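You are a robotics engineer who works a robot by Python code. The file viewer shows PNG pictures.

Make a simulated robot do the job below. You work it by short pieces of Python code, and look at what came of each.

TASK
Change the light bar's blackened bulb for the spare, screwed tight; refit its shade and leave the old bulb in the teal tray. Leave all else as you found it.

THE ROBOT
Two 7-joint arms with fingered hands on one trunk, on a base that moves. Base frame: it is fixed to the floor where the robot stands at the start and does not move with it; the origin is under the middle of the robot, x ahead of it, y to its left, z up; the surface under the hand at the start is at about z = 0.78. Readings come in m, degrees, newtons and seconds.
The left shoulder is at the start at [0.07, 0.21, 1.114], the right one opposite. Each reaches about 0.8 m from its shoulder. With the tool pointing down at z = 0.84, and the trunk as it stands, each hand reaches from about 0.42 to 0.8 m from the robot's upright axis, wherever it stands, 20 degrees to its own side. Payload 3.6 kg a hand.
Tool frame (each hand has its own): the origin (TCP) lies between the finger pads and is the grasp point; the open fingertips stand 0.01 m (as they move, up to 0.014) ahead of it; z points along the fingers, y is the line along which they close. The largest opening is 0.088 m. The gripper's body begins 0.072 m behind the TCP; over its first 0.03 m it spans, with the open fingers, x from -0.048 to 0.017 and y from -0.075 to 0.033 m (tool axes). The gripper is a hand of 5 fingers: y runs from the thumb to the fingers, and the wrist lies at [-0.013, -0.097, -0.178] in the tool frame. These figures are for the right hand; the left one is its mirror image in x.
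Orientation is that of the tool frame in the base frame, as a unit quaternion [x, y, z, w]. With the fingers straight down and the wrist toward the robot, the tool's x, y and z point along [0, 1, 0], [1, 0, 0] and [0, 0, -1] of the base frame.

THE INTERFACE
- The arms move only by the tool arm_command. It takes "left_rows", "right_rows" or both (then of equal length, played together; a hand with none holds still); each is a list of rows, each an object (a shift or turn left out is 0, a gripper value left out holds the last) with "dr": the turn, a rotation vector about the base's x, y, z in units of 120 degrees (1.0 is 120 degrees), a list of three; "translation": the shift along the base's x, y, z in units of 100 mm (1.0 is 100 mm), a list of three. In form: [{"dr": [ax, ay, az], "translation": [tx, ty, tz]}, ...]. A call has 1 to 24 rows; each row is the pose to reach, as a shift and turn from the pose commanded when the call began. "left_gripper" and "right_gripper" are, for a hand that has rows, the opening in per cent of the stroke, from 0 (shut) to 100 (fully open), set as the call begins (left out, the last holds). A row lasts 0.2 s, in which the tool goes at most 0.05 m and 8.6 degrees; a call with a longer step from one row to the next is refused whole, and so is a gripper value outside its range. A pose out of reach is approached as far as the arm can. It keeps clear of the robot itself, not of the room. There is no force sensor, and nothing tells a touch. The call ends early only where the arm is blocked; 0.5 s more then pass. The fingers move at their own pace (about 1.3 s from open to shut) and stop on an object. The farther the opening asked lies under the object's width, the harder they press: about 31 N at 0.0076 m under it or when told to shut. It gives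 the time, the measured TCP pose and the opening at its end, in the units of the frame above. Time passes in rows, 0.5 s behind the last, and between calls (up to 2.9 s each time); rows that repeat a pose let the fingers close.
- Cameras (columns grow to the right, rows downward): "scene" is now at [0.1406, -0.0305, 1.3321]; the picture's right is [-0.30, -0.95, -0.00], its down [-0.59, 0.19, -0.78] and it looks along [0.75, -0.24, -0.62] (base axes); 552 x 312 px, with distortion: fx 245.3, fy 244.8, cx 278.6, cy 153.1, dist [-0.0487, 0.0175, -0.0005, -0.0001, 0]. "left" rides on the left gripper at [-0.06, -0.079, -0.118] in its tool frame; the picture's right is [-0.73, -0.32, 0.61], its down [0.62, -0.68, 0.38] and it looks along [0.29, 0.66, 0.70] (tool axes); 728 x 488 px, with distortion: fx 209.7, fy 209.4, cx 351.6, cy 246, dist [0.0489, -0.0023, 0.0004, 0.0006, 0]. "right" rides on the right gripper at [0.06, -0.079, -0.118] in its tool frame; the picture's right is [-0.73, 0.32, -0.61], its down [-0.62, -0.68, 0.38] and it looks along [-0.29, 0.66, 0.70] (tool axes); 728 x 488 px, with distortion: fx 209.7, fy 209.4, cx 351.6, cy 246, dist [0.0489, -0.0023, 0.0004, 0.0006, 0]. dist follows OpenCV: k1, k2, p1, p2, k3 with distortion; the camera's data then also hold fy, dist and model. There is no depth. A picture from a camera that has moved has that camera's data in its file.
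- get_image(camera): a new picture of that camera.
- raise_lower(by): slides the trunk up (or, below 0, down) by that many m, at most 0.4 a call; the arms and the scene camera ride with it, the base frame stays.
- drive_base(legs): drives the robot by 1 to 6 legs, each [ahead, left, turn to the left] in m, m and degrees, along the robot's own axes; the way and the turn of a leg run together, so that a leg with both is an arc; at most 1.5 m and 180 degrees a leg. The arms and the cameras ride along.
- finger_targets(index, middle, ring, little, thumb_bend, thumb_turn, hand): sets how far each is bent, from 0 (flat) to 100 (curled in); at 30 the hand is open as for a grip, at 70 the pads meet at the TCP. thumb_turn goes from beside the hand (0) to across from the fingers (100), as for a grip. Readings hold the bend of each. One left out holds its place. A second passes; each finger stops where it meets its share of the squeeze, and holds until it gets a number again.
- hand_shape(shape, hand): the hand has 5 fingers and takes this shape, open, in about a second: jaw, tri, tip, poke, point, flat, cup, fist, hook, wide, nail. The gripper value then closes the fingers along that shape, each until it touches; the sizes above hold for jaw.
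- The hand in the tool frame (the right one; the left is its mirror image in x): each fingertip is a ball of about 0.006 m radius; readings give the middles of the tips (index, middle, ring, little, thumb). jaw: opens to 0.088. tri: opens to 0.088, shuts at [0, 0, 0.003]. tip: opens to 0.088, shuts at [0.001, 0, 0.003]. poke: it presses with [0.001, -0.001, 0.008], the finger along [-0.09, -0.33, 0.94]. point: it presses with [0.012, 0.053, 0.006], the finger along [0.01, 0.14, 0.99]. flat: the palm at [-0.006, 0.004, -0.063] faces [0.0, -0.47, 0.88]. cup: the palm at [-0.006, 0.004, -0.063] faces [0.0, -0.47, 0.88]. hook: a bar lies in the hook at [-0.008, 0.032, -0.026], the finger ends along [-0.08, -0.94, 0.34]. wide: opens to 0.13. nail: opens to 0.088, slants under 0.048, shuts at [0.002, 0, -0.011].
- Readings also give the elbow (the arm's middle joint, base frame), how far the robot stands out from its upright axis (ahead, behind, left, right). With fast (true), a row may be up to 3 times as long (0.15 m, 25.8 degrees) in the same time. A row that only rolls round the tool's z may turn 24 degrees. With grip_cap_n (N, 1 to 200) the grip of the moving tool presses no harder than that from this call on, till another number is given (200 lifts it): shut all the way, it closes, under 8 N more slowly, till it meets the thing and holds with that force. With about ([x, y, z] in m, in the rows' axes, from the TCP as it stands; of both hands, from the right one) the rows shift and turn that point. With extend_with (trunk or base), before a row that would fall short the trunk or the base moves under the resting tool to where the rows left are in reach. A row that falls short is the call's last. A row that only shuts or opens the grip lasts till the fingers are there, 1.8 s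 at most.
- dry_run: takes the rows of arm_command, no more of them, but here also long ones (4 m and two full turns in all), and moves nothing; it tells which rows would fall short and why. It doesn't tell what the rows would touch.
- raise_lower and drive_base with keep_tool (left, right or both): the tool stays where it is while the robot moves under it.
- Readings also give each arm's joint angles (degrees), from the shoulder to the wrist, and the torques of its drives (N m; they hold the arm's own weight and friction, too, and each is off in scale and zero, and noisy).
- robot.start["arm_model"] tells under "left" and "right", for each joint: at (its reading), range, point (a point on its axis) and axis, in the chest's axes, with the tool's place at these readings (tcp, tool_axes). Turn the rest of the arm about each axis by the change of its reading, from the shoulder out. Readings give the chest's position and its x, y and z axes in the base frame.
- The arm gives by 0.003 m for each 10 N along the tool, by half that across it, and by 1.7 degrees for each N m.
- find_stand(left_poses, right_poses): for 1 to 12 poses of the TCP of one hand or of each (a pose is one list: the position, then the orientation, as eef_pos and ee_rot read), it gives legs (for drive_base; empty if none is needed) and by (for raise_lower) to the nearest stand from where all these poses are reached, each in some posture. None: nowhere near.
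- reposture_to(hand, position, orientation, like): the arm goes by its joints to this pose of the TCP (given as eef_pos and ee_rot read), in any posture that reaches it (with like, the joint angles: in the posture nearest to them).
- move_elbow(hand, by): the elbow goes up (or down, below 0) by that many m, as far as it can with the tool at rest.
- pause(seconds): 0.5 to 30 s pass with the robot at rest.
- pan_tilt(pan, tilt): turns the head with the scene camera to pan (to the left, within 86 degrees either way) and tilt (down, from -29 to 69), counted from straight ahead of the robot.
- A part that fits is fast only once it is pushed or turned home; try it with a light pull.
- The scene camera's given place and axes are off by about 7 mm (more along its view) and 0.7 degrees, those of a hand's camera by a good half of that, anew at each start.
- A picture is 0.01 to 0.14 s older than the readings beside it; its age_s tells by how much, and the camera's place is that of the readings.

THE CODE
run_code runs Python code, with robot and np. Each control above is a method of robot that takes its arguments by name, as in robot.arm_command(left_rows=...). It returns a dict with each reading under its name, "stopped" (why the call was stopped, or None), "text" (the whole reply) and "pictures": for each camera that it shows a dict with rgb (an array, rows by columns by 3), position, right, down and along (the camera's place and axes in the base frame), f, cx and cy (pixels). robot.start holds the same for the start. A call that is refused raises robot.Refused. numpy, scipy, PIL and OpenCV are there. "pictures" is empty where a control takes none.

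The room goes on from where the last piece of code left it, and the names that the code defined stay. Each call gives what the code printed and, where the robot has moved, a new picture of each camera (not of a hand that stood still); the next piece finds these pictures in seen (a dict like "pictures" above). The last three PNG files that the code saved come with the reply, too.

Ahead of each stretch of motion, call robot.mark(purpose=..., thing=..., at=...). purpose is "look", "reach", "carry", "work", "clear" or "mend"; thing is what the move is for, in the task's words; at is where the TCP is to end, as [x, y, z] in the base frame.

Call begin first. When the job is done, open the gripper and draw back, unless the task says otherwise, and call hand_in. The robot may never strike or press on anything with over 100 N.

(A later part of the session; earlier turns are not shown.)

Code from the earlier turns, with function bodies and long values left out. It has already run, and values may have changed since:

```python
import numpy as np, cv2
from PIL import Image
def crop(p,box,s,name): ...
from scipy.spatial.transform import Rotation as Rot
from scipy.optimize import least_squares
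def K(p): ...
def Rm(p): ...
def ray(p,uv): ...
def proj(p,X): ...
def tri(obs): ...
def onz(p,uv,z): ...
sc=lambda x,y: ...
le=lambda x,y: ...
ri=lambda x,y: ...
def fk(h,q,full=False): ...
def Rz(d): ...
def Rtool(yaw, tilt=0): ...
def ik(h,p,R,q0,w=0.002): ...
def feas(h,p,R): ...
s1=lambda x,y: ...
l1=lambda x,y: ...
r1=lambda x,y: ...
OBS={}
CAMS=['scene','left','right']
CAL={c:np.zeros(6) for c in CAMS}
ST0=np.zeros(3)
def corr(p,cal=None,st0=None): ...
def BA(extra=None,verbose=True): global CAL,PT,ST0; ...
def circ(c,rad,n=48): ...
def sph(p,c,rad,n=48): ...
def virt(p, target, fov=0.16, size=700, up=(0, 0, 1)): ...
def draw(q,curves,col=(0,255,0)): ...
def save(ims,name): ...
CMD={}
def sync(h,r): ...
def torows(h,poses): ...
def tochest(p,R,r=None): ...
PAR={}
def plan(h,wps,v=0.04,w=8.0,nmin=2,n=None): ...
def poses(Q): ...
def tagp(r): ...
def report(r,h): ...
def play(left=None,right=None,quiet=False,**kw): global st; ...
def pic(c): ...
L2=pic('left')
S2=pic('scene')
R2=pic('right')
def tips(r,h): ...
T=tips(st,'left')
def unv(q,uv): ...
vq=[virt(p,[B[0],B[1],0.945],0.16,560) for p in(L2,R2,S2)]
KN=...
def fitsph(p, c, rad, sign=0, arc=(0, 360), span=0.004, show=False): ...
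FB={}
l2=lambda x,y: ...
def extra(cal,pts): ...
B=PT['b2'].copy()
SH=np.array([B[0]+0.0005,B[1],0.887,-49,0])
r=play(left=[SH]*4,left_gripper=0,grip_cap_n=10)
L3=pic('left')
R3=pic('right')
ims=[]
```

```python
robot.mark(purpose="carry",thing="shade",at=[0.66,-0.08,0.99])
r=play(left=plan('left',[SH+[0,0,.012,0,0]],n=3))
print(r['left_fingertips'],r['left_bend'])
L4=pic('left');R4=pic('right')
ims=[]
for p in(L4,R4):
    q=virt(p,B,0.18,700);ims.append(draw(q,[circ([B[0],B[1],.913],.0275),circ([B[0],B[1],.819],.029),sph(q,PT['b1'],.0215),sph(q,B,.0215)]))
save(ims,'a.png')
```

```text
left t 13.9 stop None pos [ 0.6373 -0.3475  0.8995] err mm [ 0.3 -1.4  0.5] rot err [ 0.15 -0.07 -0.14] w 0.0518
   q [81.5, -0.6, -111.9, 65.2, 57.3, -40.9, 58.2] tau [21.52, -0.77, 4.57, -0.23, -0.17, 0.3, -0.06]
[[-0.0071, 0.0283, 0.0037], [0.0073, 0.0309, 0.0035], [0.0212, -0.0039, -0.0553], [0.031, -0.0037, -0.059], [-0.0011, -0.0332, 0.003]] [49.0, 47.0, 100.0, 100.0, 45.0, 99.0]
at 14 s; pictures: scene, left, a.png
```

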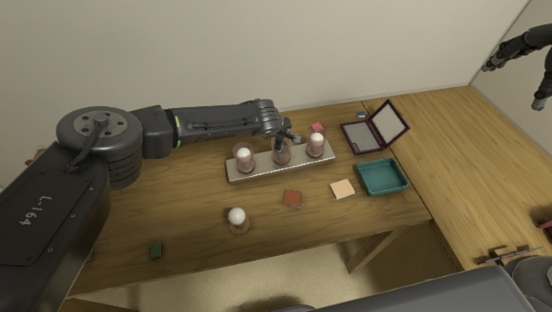

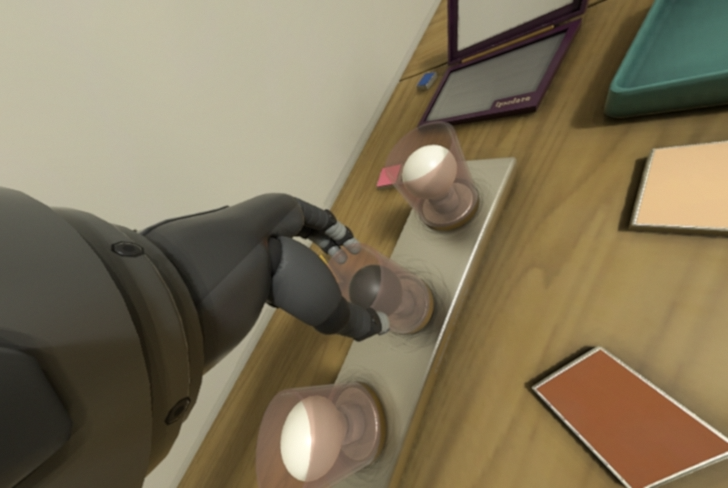

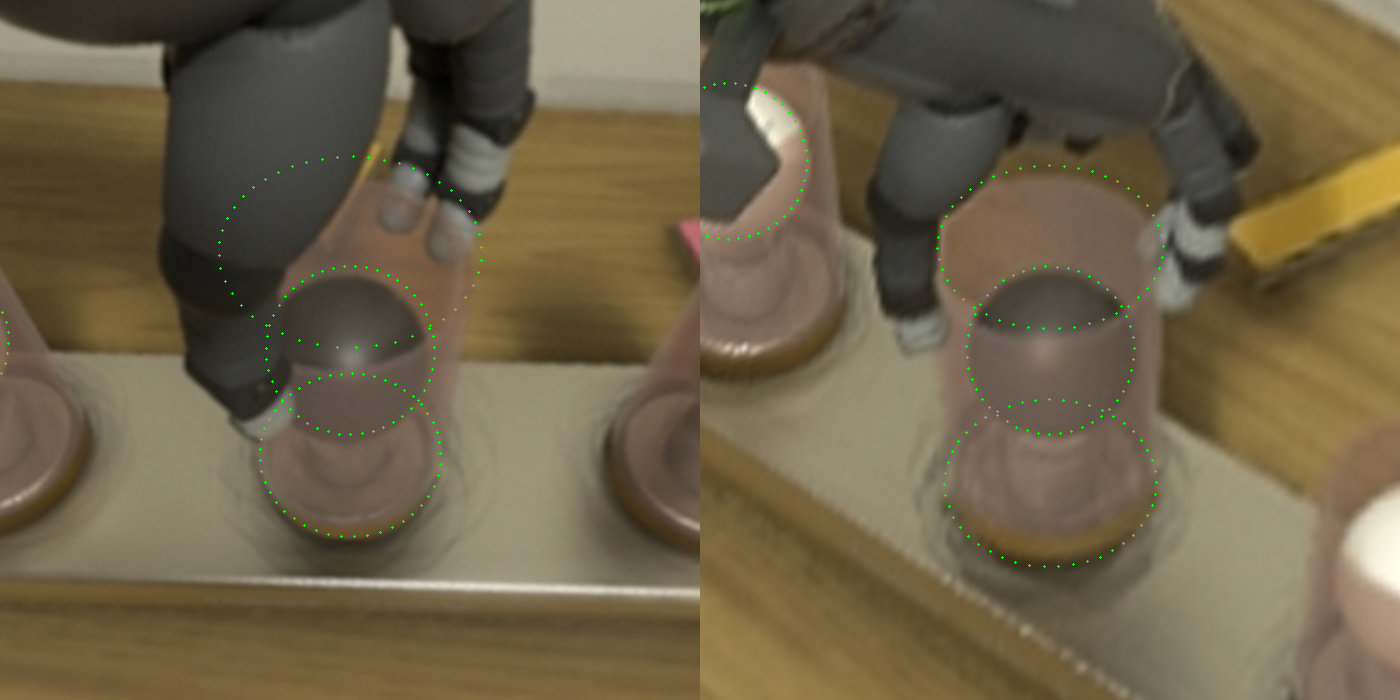

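```python
WAIT=np.array([0.685,-0.04,0.915,-58,0])
Q=plan('left',[SH+[0,0,.06,0,0],SH+[0,0,.098,0,0],[0.648,-0.29,1.0,-50,0],[0.672,-0.13,0.985,-55,0],WAIT],v=0.03)
print(len(Q));print(Q[:8])
d=robot.dry_run(left_rows=torows('left',poses(Q)));print(d['text'][:300])
if 'every row' in d['text']:
    r=play(left=Q)
    L5=pic('left');R5=pic('right')
    save([virt(p,[B[0],B[1],.85],0.14,700)['rgb'] for p in(L5,R5)],'a.png')
```

```text
19
[[  0.637   -0.3461   0.9074 -49.       0.    ]
 [  0.637   -0.3461   0.9297 -49.       0.    ]
 [  0.637   -0.3461   0.9545 -49.       0.    ]
 [  0.637   -0.3461   0.9807 -49.       0.    ]
 [  0.6386  -0.3381   0.9917 -49.1298   0.    ]
 [  0.6441  -0.3106   0.9983 -49.6004   0.    ]
 [  0.6491  -0.2839   1.     -50.1373   0.    ]
 [  0.653   -0.2599   0.9994 -50.7506   0.    ]]
every row is in reach
left fingertips at the last pose, as now bent (base frame): [[0.692, -0.068, 0.912], [0.706, -0.062, 0.912], [0.7, -0.025, 0.97], [0.708, -0.019, 0.974], [0.666, -0.012, 0.912]]
left t 18.8 stop None pos [ 0.6828 -0.0377  0.9153] err mm [-2.2  2.3  0.3] rot err [-0.03  0.11 -0.06] w 0.0527
   q [91.1, 53.1, -120.1, 102.7, 67.0, -25.9, 24.8] tau [17.03, 0.09, 4.89, 0.54, 0.01, 0.53, -0.01]
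at 19 s; pictures: scene, left, a.png
```

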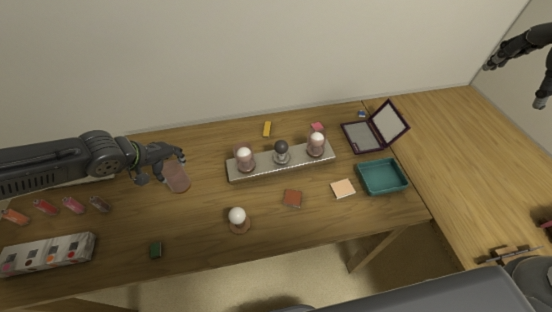

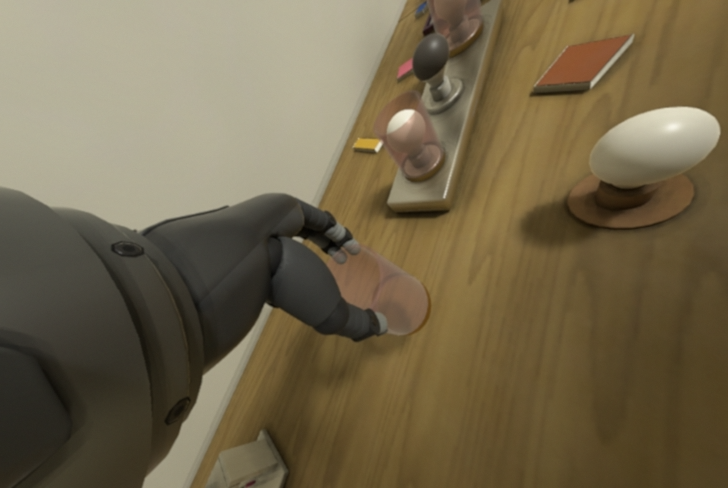

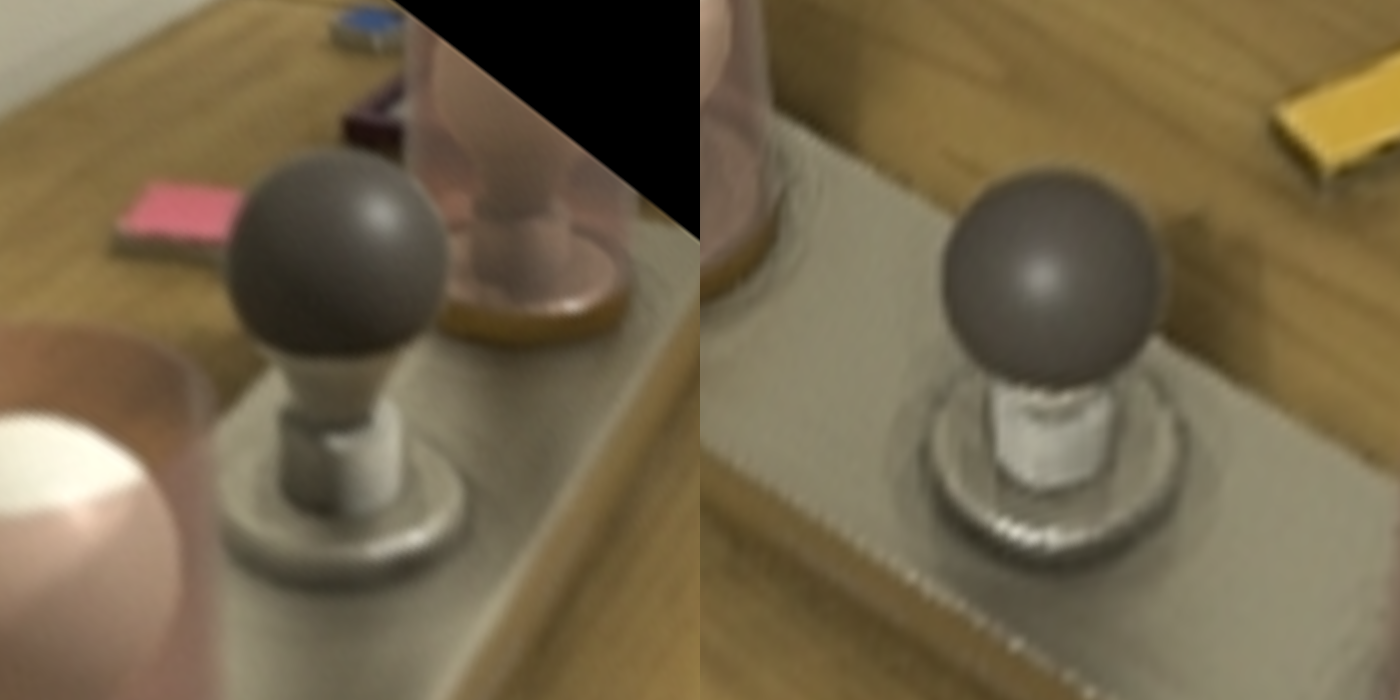

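```python
TILT=15
HOV=np.array([B[0],B[1],0.985,-60,TILT])
p,R=tochest(HOV[:3],Rtool(*HOV[3:]));q,e=ik('right',p,R,np.array([74,23,-97,76,53,-74,103.]));print(q,e)
robot.mark(purpose="reach",thing="blackened bulb",at=B.tolist())
r=robot.hand_shape(shape='tri',hand='right');print(r['right_fingertips'])
try:
    r=robot.reposture_to(hand='right',position=HOV[:3].tolist(),orientation=Rot.from_matrix(Rtool(*HOV[3:])).as_quat().tolist(),like=q.tolist())
    st=r;PAR['right']=HOV.copy();CMD['right']=poses([HOV])[0];report(r,'right');report(r,'left')
    print(r['chest position'])
except robot.Refused as ex: print(ex)
```

```text
[  94.047    24.9145 -108.2547   82.9484   73.6126  -78.      103.0108] 4.14477114890483e-06
[[0.007, 0.0493, 0.0022], [-0.0071, 0.0501, 0.0028], [-0.0217, -0.006, -0.0417], [-0.0306, -0.0084, -0.0477], [0.0003, -0.0498, -0.0002]]
right t 22.7 stop None pos [ 0.6376 -0.3463  0.9847] err mm [ 1.1 -0.2 -0.3] rot err [0.19 0.19 0.07] w 0.086
   q [98.4, 23.9, -114.3, 83.9, 77.8, -74.4, 104.5] tau [15.22, -0.66, 6.74, -0.81, -0.29, 0.04, 0.02]
left t 22.7 stop None pos [ 0.684  -0.0387  0.9153] err mm [-1.   1.3  0.3] rot err [-0.14  0.08 -0.06] w 0.0518
   q [91.3, 53.2, -120.1, 103.1, 66.6, -26.1, 25.3] tau [16.38, -0.18, 5.38, 0.45, 0.01, 0.65, 0.03]
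[0.1286, -0.0472, 1.2455]
at 23 s; pictures: scene, right
```

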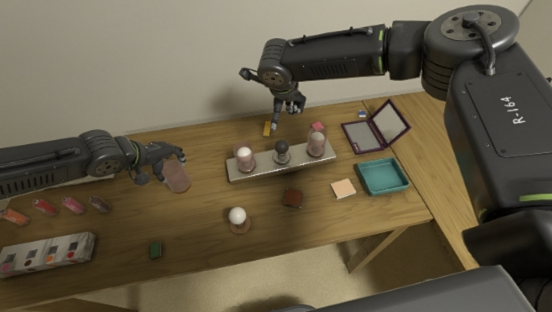

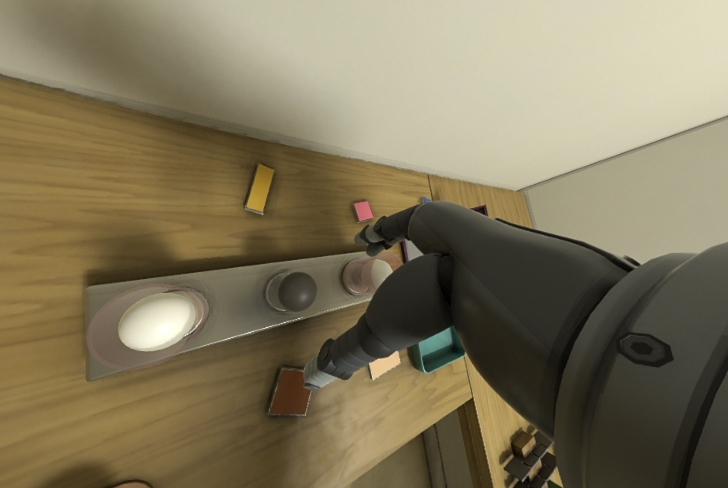

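```python
R6=pic('right');L6=pic('left');S6=pic('scene')
T=tips(st,'right')
ims=[]
for p,k in((R6,'b2'),(R6,'b1'),(L6,'b2'),(L6,'spare')):
    uv,rad,im=fitsph(p,PT[k],.0215);print(p['cam'],k,uv,rad,proj(corr(p),PT[k])[0]-uv);ims.append(im);FB[p['cam']+k]=uv
save(ims,'b.png')
vq=[virt(p,HOV[:3],0.16,560) for p in(R6,S6)]
save([draw(q,[sph(q,T[i],.006,16) for i in(0,1,4)]) for q in vq],'a.png')
crop(R6,(70,140,410,430),4,'c.png')
for y0,y1 in((-90,110),(-80,100)):
    Q=[[*B,y0,TILT]]+[[*B,y,TILT] for y in range(y0+10,y1+1,10)]
    d=robot.dry_run(right_rows=torows('right',poses(np.array(Q))));print(d['text'][:400])
```

```text
right b2 [303.2725 293.794 ] 0.021018852500436037 [-0.106  -0.8658]
right b1 [165.2454 321.3159] 0.022208456536677156 [5.0658 0.4392]
left b2 [430.0097  53.4016] 0.023324225612394348 [ 0.8881 -2.3137]
left spare [646.4621 148.5954] 0.02257876341611711 [ 3.4429 -8.2506]
every row is in reach
right fingertips at the last pose, as now bent (base frame): [[0.614, -0.304, 0.859], [0.627, -0.299, 0.858], [0.654, -0.333, 0.92], [0.663, -0.329, 0.926], [0.653, -0.392, 0.886]]
every row is in reach
right fingertips at the last pose, as now bent (base frame): [[0.621, -0.301, 0.859], [0.635, -0.298, 0.858], [0.656, -0.336, 0.92], [0.666, -0.334, 0.926], [0.645, -0.394, 0.886]]
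at 23 s; pictures: scene, b.png, a.png, c.png
```

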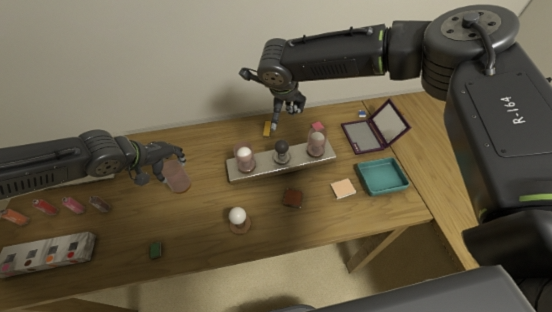

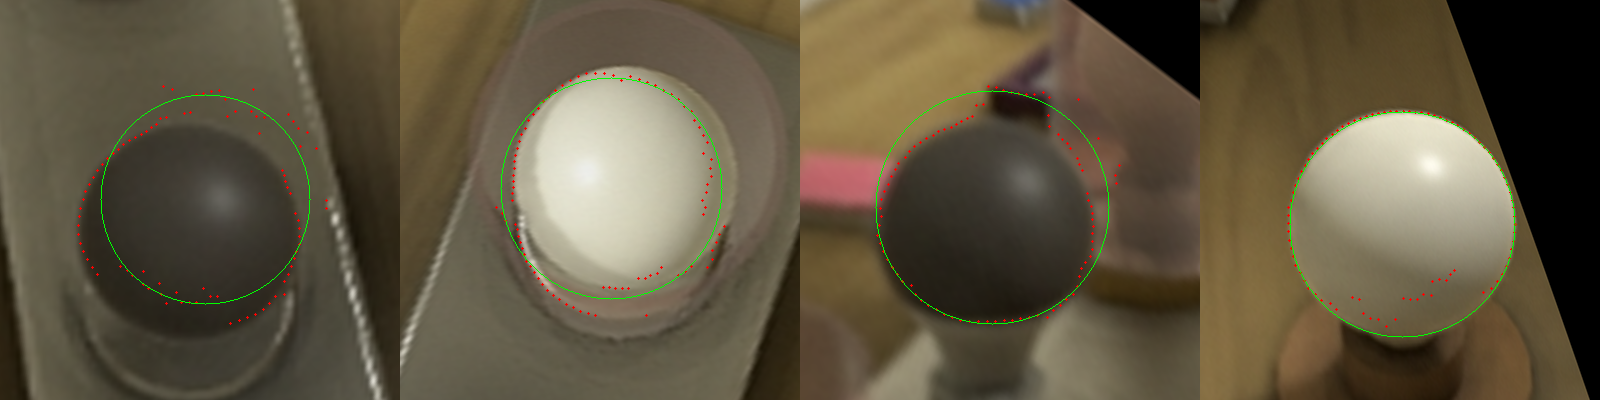

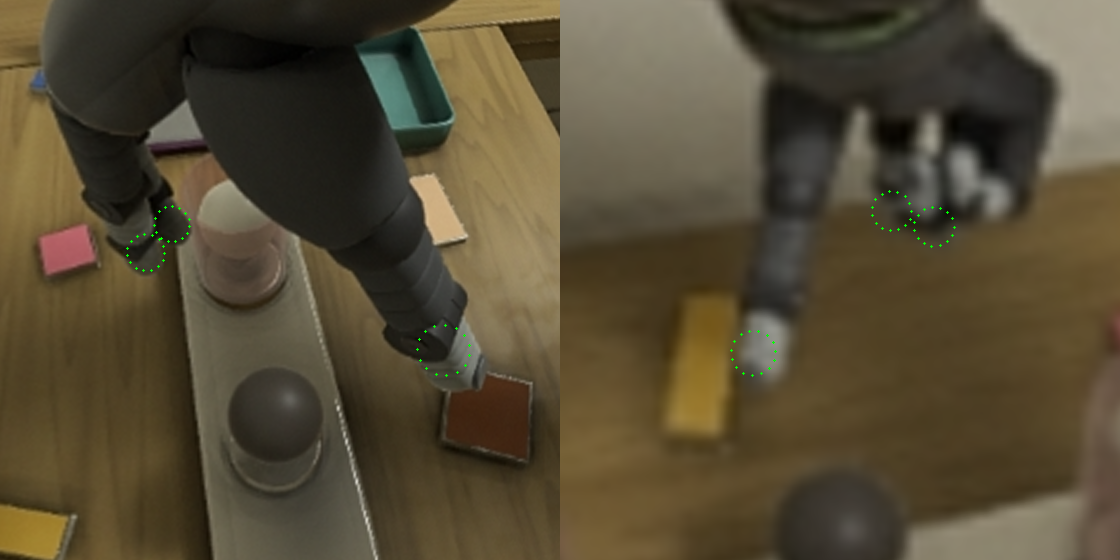

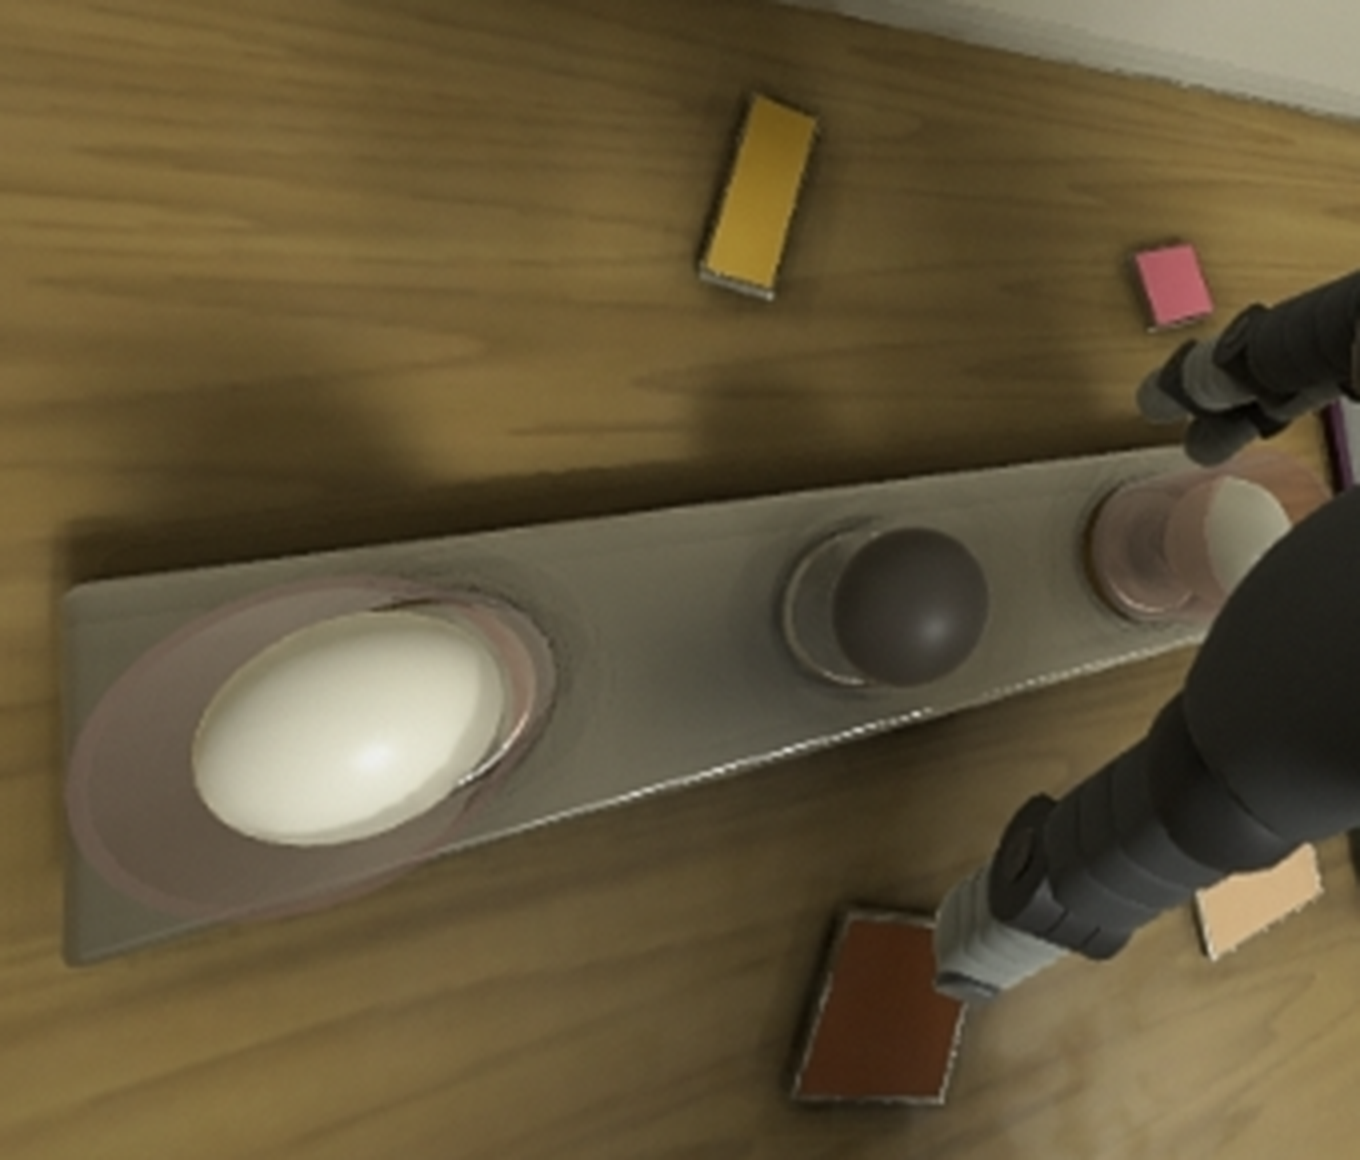

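```python
def fit2(p,c,rad,off=(0,0),arc=(0,360),sign=0,span=0.003):
    q=virt(p,c,0.08,400);d=np.linalg.norm(c-q['position'])
    c=q['position']+ray(q,(200+off[0],200+off[1]))*d
    for it in range(2):
        uv,rr,im=fitsph(p,c,rad,sign,arc,span if it==0 else 0.0018)
        pc=corr(p);c=pc['position']+ray(pc,uv)*d;rad=rr
    return uv,rr,im
ims=[];NEW=[]
for p,k,off in((R6,'b2',(-10,32)),(R6,'b1',(32,-25)),(L6,'b2',(-13,26)),(L6,'spare',(3,24)),(L5,'b2',(-13,26)),(L5,'spare',(3,24)),(L3,'b2',(0,0)),(L3,'b1',(0,0)),(L3,'b3',(0,0)),(R5,'b2',(0,0)),(S6,'b2',(0,0)),(S6,'spare',(0,0))):
    uv,rad,im=fit2(p,PT[k],.0215,off);print(p['cam'],k,uv,round(rad,4),proj(corr(p),PT[k])[0]-uv);ims.append(im);NEW.append((k,p,uv))
Image.fromarray(np.vstack([np.hstack(ims[i:i+4]) for i in(0,4,8)])).save('b.png')
crop(L6,(340,0,728,250),4,'c.png')
```

```text
right b2 [297.4931 290.7868] 0.0217 [5.6734 2.1414]
right b1 [160.2    320.0911] 0.0222 [10.1111  1.664 ]
left b2 [430.083   58.4494] 0.0215 [ 0.8147 -7.3615]
left spare [646.3829 148.772 ] 0.0227 [ 3.5222 -8.4272]
left b2 [429.3928  57.3942] 0.0214 [ 1.1609 -4.1409]
left spare [644.1731 149.1472] 0.0228 [ 2.6722 -6.7097]
left b2 [368.2229 286.9627] 0.0215 [-1.3106 -1.9211]
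left b1 [301.297  437.0905] 0.0221 [-1.3956 -0.8312]
left b3 [423.9787 164.1968] 0.0225 [-0.1518 -2.7341]
right b2 [165.8718 151.8425] 0.0217 [-0.2463 -0.9179]
scene b2 [281.0564 146.4643] 0.0208 [ 0.1897 -0.7422]
scene spare [237.0533 215.2653] 0.0218 [0.1075 0.1513]
at 23 s; pictures: b.png, c.png
```

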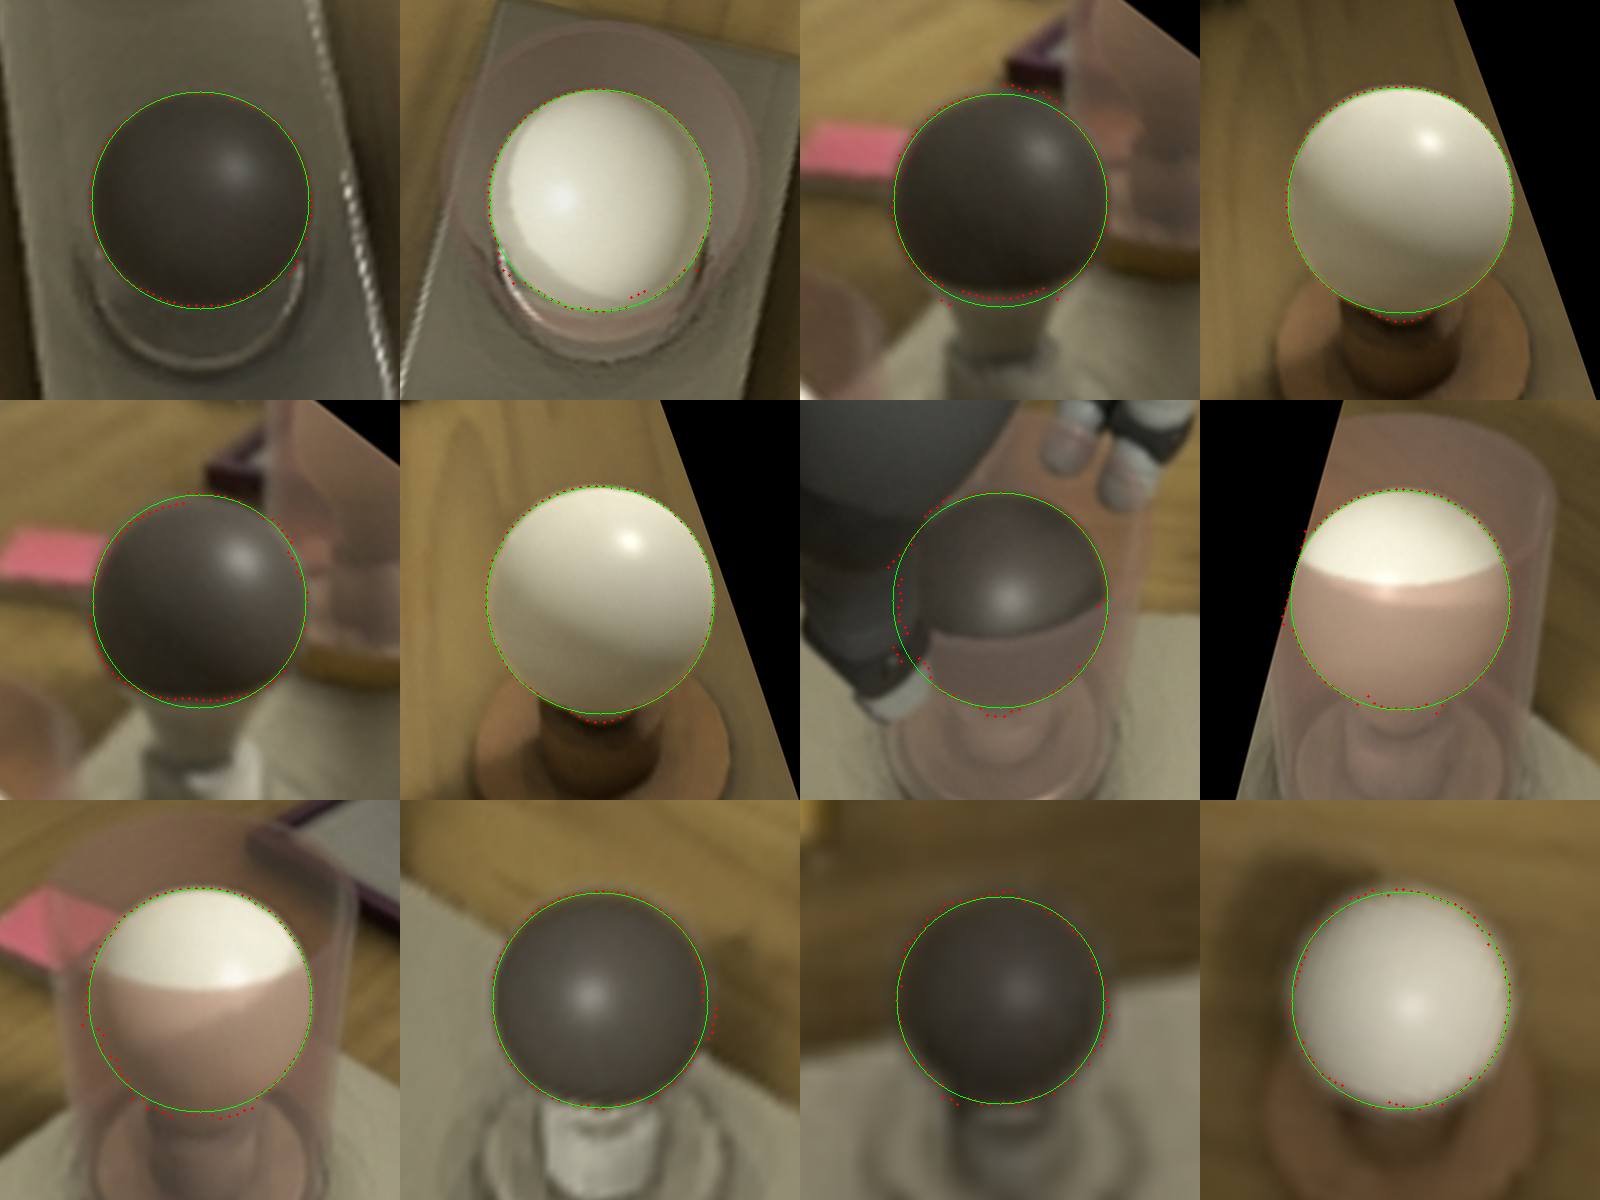

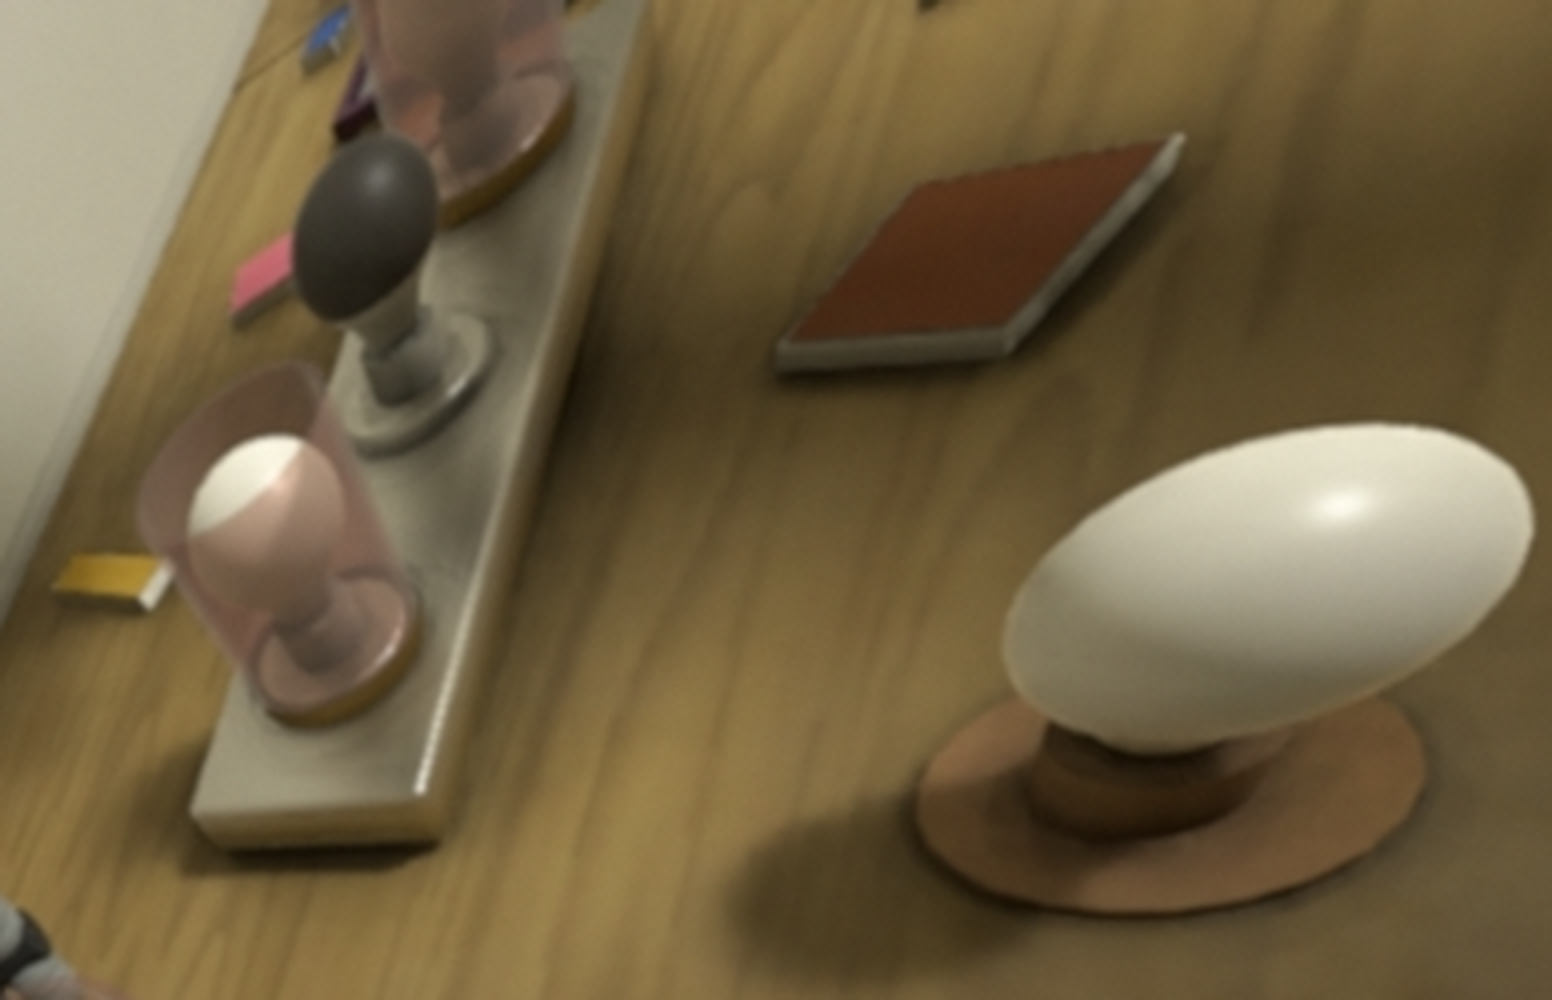

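```python
for k,p,uv in NEW: OBS[k].append((p,uv))
r6=lambda x,y:(R6,(70+x/4-.5,140+y/4-.5))
l6=lambda x,y:(L6,(340+x/4-.5,0+y/4-.5))
for k,o in {'barBL':[r6(68,588),l6(192,812)],'barFL':[r6(68,962),l6(428,798)],'red1':[r6(844,910),l6(780,342)],'red4':[r6(795,1098),l6(1010,330)],'red3':[r6(944,1100),l6(1184,135)],'red2':[l6(918,183)],'yel':[r6(760,193)],'peach3':[r6(1320,886)],'b1':[l6(266,516)]}.items(): OBS[k]+=o
vq=virt(R6,HOV[:3],0.16,560)
KN+=[(R6,unv(vq,(455,361)),T[4]),(R6,unv(vq,(142,254)),T[0]),(R6,unv(vq,(171,225)),T[1])]
def fproj(p,X):
    c=(X-p['position'])@Rm(p).T;x=c[:,0]/c[:,2];y=c[:,1]/c[:,2];r2=x*x+y*y;k1,k2,p1,p2,k3=p['dist']
    g=1+k1*r2+k2*r2*r2
    return np.c_[(x*g+2*p1*x*y+p2*(r2+2*x*x))*p['f']+p['cx'],(y*g+p1*(r2+2*y*y)+2*p2*x*y)*p['fy']+p['cy']]
CAL={c:np.r_[CAL[c],np.zeros(4)] for c in CAMS};PN={}
def corr(p,cal=None,st0=None,pn=None):
    cal=CAL if cal is None else cal; st0=ST0 if st0 is None else st0
    e=cal[p['cam']].copy();n=p.get('pn') if pn is None else pn
    if n is not None: e[:6]+=n
    R=Rm(p);pos=p['position']+R.T@e[:3];R=Rot.from_rotvec(e[3:6]).as_matrix()@R
    if p['tag']=='0':
        Z=Rz(np.degrees(st0[2]));pos=Z@pos+np.r_[st0[:2],0];R=R@Z.T
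    q=dict(p);q.update(position=pos,right=R[0],down=R[1],along=R[2],f=p['f']*(1+e[6]),fy=p['fy']*(1+e[6]),cx=p['cx']+200*e[7],cy=p['cy']+200*e[8],dist=np.array(p['dist'])+[e[9],0,0,0,0]);return q
def BA(verbose=True,si=0.003):
    global CAL,ST0,PT
    keys=[k for k in OBS if len(OBS[k])>1]
    pics={}
    for j,k in enumerate(keys):
        for p,uv in OBS[k]: pics.setdefault(id(p),[p,[],[]]);pics[id(p)][1].append(j);pics[id(p)][2].append(uv)
    pl=list(pics.values());n0=33+3*len(keys)
    x0=np.r_[np.zeros(33),np.concatenate([PT[k] if k in PT else tri(OBS[k])[0] for k in keys]),np.zeros(6*len(pl))]
    sig=np.r_[[.005]*3,[.008]*3,[si]*4,[.0025]*3,[.005]*3,[si]*4,[.0025]*3,[.005]*3,[si]*4,[.003]*3]
    def f(x):
        cal={c:x[10*i:10*i+10] for i,c in enumerate(CAMS)};st0=x[30:33];X=x[33:n0].reshape(-1,3);res=[]
        for i,(p,js,uvs) in enumerate(pl):
            c=corr(p,cal,st0,x[n0+6*i:n0+6*i+6]);res.append((fproj(c,X[js])-np.array(uvs)).ravel()/0.5)
        for p,uv,Y in KN:
            c=corr(p,cal,st0,np.zeros(6));res.append((fproj(c,Y[None])[0]-uv)/max(0.7,0.001*210/np.linalg.norm(Y-p['position'])))
        res+=[x[:33]/sig,x[n0:]/np.tile([.0006]*3+[.002]*3,len(pl))]
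        return np.concatenate(res)
    r=least_squares(f,x0,loss='soft_l1',f_scale=2,x_scale=0.002,max_nfev=20);x=r.x
    CAL={c:x[10*i:10*i+10] for i,c in enumerate(CAMS)};ST0=x[30:33]
    PT={k:x[33+3*j:36+3*j] for j,k in enumerate(keys)}
    for i,(p,_,_) in enumerate(pl): p['pn']=x[n0+6*i:n0+6*i+6]
    if verbose:
        print('cost',r.cost,len(r.fun));[print(c,CAL[c]) for c in CAMS];print(ST0)
        for k in keys[:8]: print(k,PT[k],np.round([np.linalg.norm(proj(corr(p),PT[k])[0]-uv) for p,uv in OBS[k]],1))
        for p,_,_ in pl: print(p['cam'],p['tag'],p['pn'])
        for p,uv,X in KN: print(p['cam'],proj(corr(p,pn=np.zeros(6)),X)[0]-uv)
BA()
```

```text
cost 79.78684579987602 385
scene [-0.0002  0.0061 -0.0044  0.0032  0.0075  0.0027 -0.0004  0.0008  0.0001 -0.0003]
left [-0.0011  0.0036 -0.0009  0.0032  0.0048 -0.0011  0.0005 -0.      0.0007 -0.001 ]
right [-0.0004 -0.0008  0.01   -0.0013  0.0069 -0.0039 -0.0016 -0.0003 -0.0007 -0.0004]
[ 0.001  -0.0011  0.0007]
spare [ 0.5197 -0.1377  0.8366] [0.1 0.5 0.6 0.3 0.4 0.1 0.3]
b1 [ 0.6704 -0.2352  0.8694] [0.1 0.4 0.4 0.  0.5 0.3 0.2 0.2 0.1 0.3]
b2 [ 0.6406 -0.3453  0.8677] [0.1 1.3 0.2 0.1 0.3 0.8 0.1 0.5 1.4 0.4 0.2 0.2 0.4]
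b3 [ 0.6101 -0.4563  0.8671] [0.4 0.6 0.4 0.6 0.1 0.3 0.1]
barFL [ 0.6478 -0.1674  0.8057] [0.7 0.6 1.3 0.5 0.9 0.2 0.4 1.4]
barFR [ 0.5552 -0.4999  0.8085] [0.5 0.4 0.1 0.5 0.4 0.4]
barBL [ 0.7268 -0.1893  0.8063] [0.2 0.5 0.5 0.1 0.3]
red1 [ 0.5471 -0.3062  0.7864] [1.1 0.3 0.5 0.2 0.3 0.2 0.2 1.4 1.3]
scene 0 [ 0.      0.0002  0.      0.0011  0.0003 -0.0004]
left 0 [-0.0001 -0.0004  0.0001 -0.0006 -0.0008  0.0005]
right 0 [-0.0002  0.0001 -0.0001  0.0005  0.0015  0.0017]
scene 1 [-0.0001  0.     -0.      0.0002  0.0003  0.0005]
left 17 [-0.0002 -0.0002 -0.0004 -0.0013  0.0014  0.0009]
left 14 [ 0.0001  0.      0.0003  0.0009 -0.0001 -0.0007]
scene 18 [-0.     -0.     -0.0001 -0.0003  0.0002  0.0001]
left 1 [ 0.0001 -0.0002 -0.0001  0.0002 -0.0008  0.0011]
right 1 [ 0.0002  0.0001 -0.      0.0009 -0.0004 -0.0009]
left 3 [ 0.0001  0.0008  0.0003  0.0011  0.0011 -0.0013]
right 16 [ 0.0001  0.0004  0.0003  0.0008 -0.0012 -0.    ]
left 8 [-0.0005 -0.     -0.0002 -0.0001  0.0008 -0.0006]
right 15 [ 0.0001 -0.0001  0.     -0.0004 -0.0006 -0.0006]
left [0.1833 0.8819]
left [ 0.1291 -0.9888]
left [1.0037 1.0328]
right [-0.0881 -0.1507]
right [-0.1667 -0.5175]
scene [ 0.1935 -0.4195]
right [ 0.3892 -1.4123]
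right [-0.4871  0.6544]
right [-0.2881 -0.124 ]
at 23 s; pictures: none, as the robot has not moved
```

```python
B=PT['b2'].copy()
G0=np.array([B[0],B[1],B[2]+0.0005,-85,TILT])
r=play(right=plan('right',[[B[0],B[1],0.915,-80,TILT],G0],v=0.025),right_gripper=80)
print(r['right_fingertips'])
R7=pic('right');L7=pic('left')
T=tips(st,'right')
ims=[]
for p in(R7,L7):
    q=virt(p,B,0.14,700);ims.append(draw(q,[sph(q,B,.0217)]+[sph(q,T[i],.006,16) for i in(0,1,4)]))
save(ims,'a.png')
```

```text
right t 25.1 stop None pos [ 0.6412 -0.3461  0.8695] err mm [ 0.6 -0.8  1.3] rot err [-0.05  0.02  0.09] w 0.0705
   q [86.6, 13.0, -122.5, 66.5, 80.4, -69.9, 126.3] tau [15.73, -0.06, 5.74, -0.76, -0.22, -0.28, 0.03]
[[0.0073, 0.0412, 0.0044], [-0.0075, 0.0418, 0.0034], [-0.0219, -0.0058, -0.0462], [-0.0301, -0.007, -0.0523], [0.0006, -0.042, 0.0019]]
at 25 s; pictures: scene, right, a.png
```

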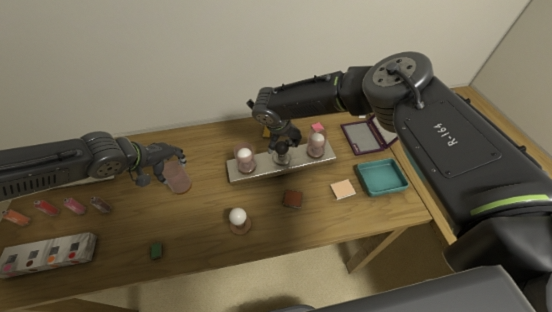

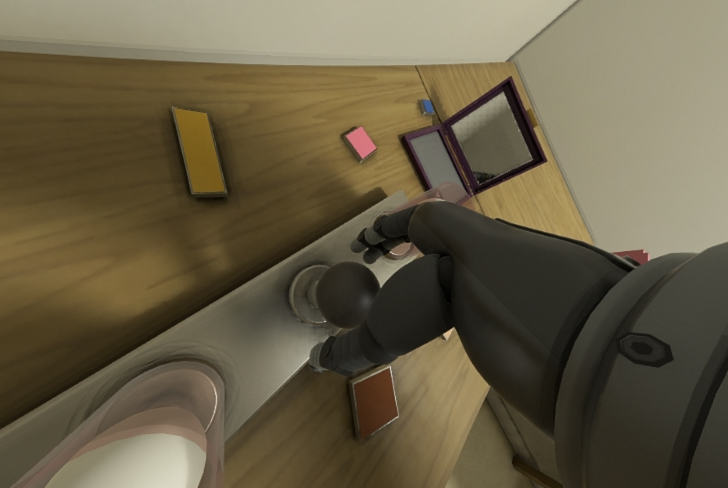

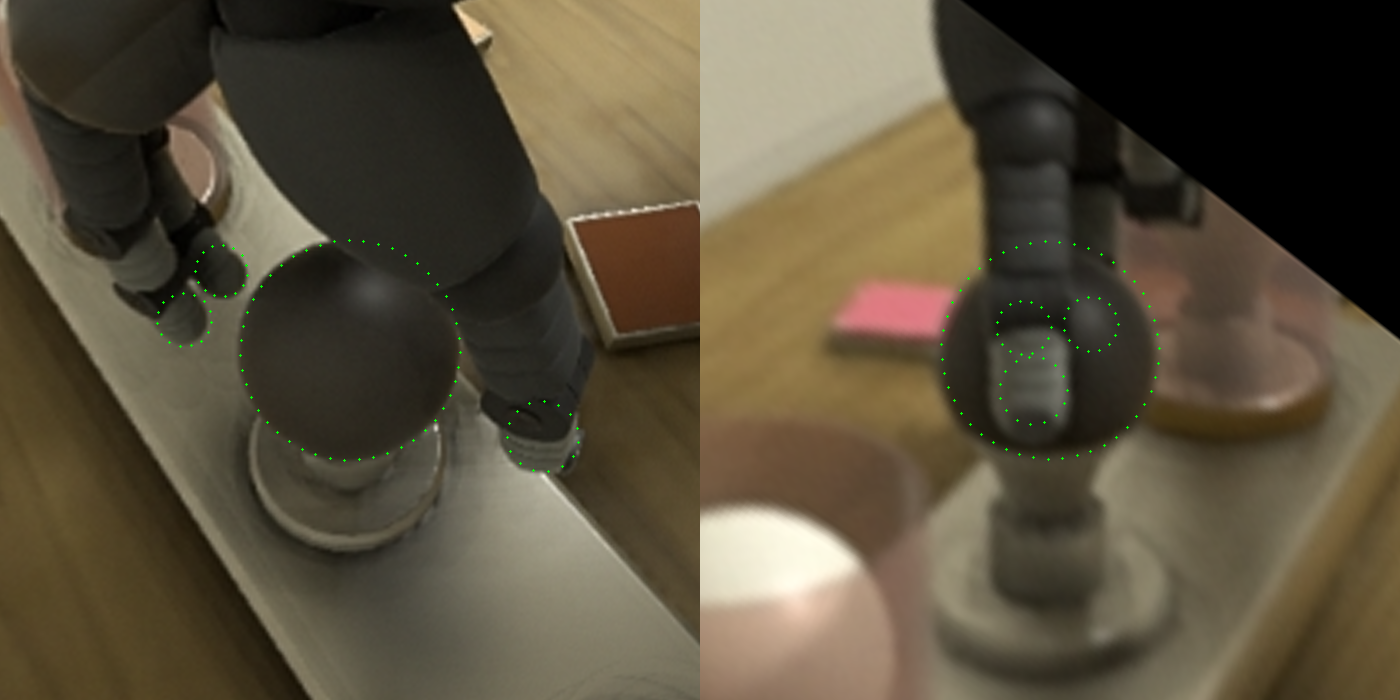

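```python
robot.mark(purpose="work",thing="blackened bulb",at=B.tolist())
r=play(right=[G0]*3,right_gripper=0,grip_cap_n=14)
print(r['right_fingertips'],r['right_bend'])
R8=pic('right');L8=pic('left')
r=play(right=plan('right',[G0+[0,0,0,30,0]],w=7))
print(r['right_fingertips'],r['right_bend'])
R9=pic('right');L9=pic('left')
save([virt(p,B-[0,0,.015],0.12,520)['rgb'] for p in(R8,R9,L9)],'a.png')
def diffim(a,b,box,s=3):
    A=cv2.cvtColor(a['rgb'],cv2.COLOR_RGB2GRAY);Bb=cv2.cvtColor(b['rgb'],cv2.COLOR_RGB2GRAY)
    im=np.dstack([A,Bb,Bb])[box[1]:box[3],box[0]:box[2]];return cv2.resize(im,None,fx=s,fy=s,interpolation=cv2.INTER_CUBIC)
save([diffim(L7,L9,(340,0,640,230),4)],'b.png')
```

```text
right t 27.6 stop None pos [ 0.6414 -0.3477  0.8702] err mm [ 0.8 -2.4  2. ] rot err [-0.05  0.02  0.09] w 0.0348
   q [86.6, 13.0, -122.5, 66.5, 80.5, -69.9, 126.3] tau [15.16, -1.32, 5.91, -0.43, 0.03, -0.06, 0.04]
[[0.0064, 0.0231, 0.0041], [-0.0067, 0.0233, 0.0036], [-0.0211, -0.0068, -0.0506], [-0.0306, -0.0068, -0.0566], [-0.0002, -0.027, 0.0027]] [54.0, 54.0, 99.0, 100.0, 53.0, 100.0]
right t 29.3 stop None pos [ 0.6435 -0.3437  0.8701] err mm [2.9 1.6 1.9] rot err [-0.09  0.08 -0.13] w 0.0355
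   q [88.8, 17.0, -124.6, 73.5, 73.9, -58.9, 103.9] tau [12.77, 0.22, 3.88, -0.01, 0.18, -0.47, -0.11]
[[0.0076, 0.0223, 0.0032], [-0.0081, 0.023, 0.0028], [-0.0208, -0.004, -0.055], [-0.0302, -0.0052, -0.059], [-0.0024, -0.0267, 0.002]] [55.0, 55.0, 100.0, 100.0, 56.0, 100.0]
at 29 s; pictures: scene, right, a.png, b.png
```

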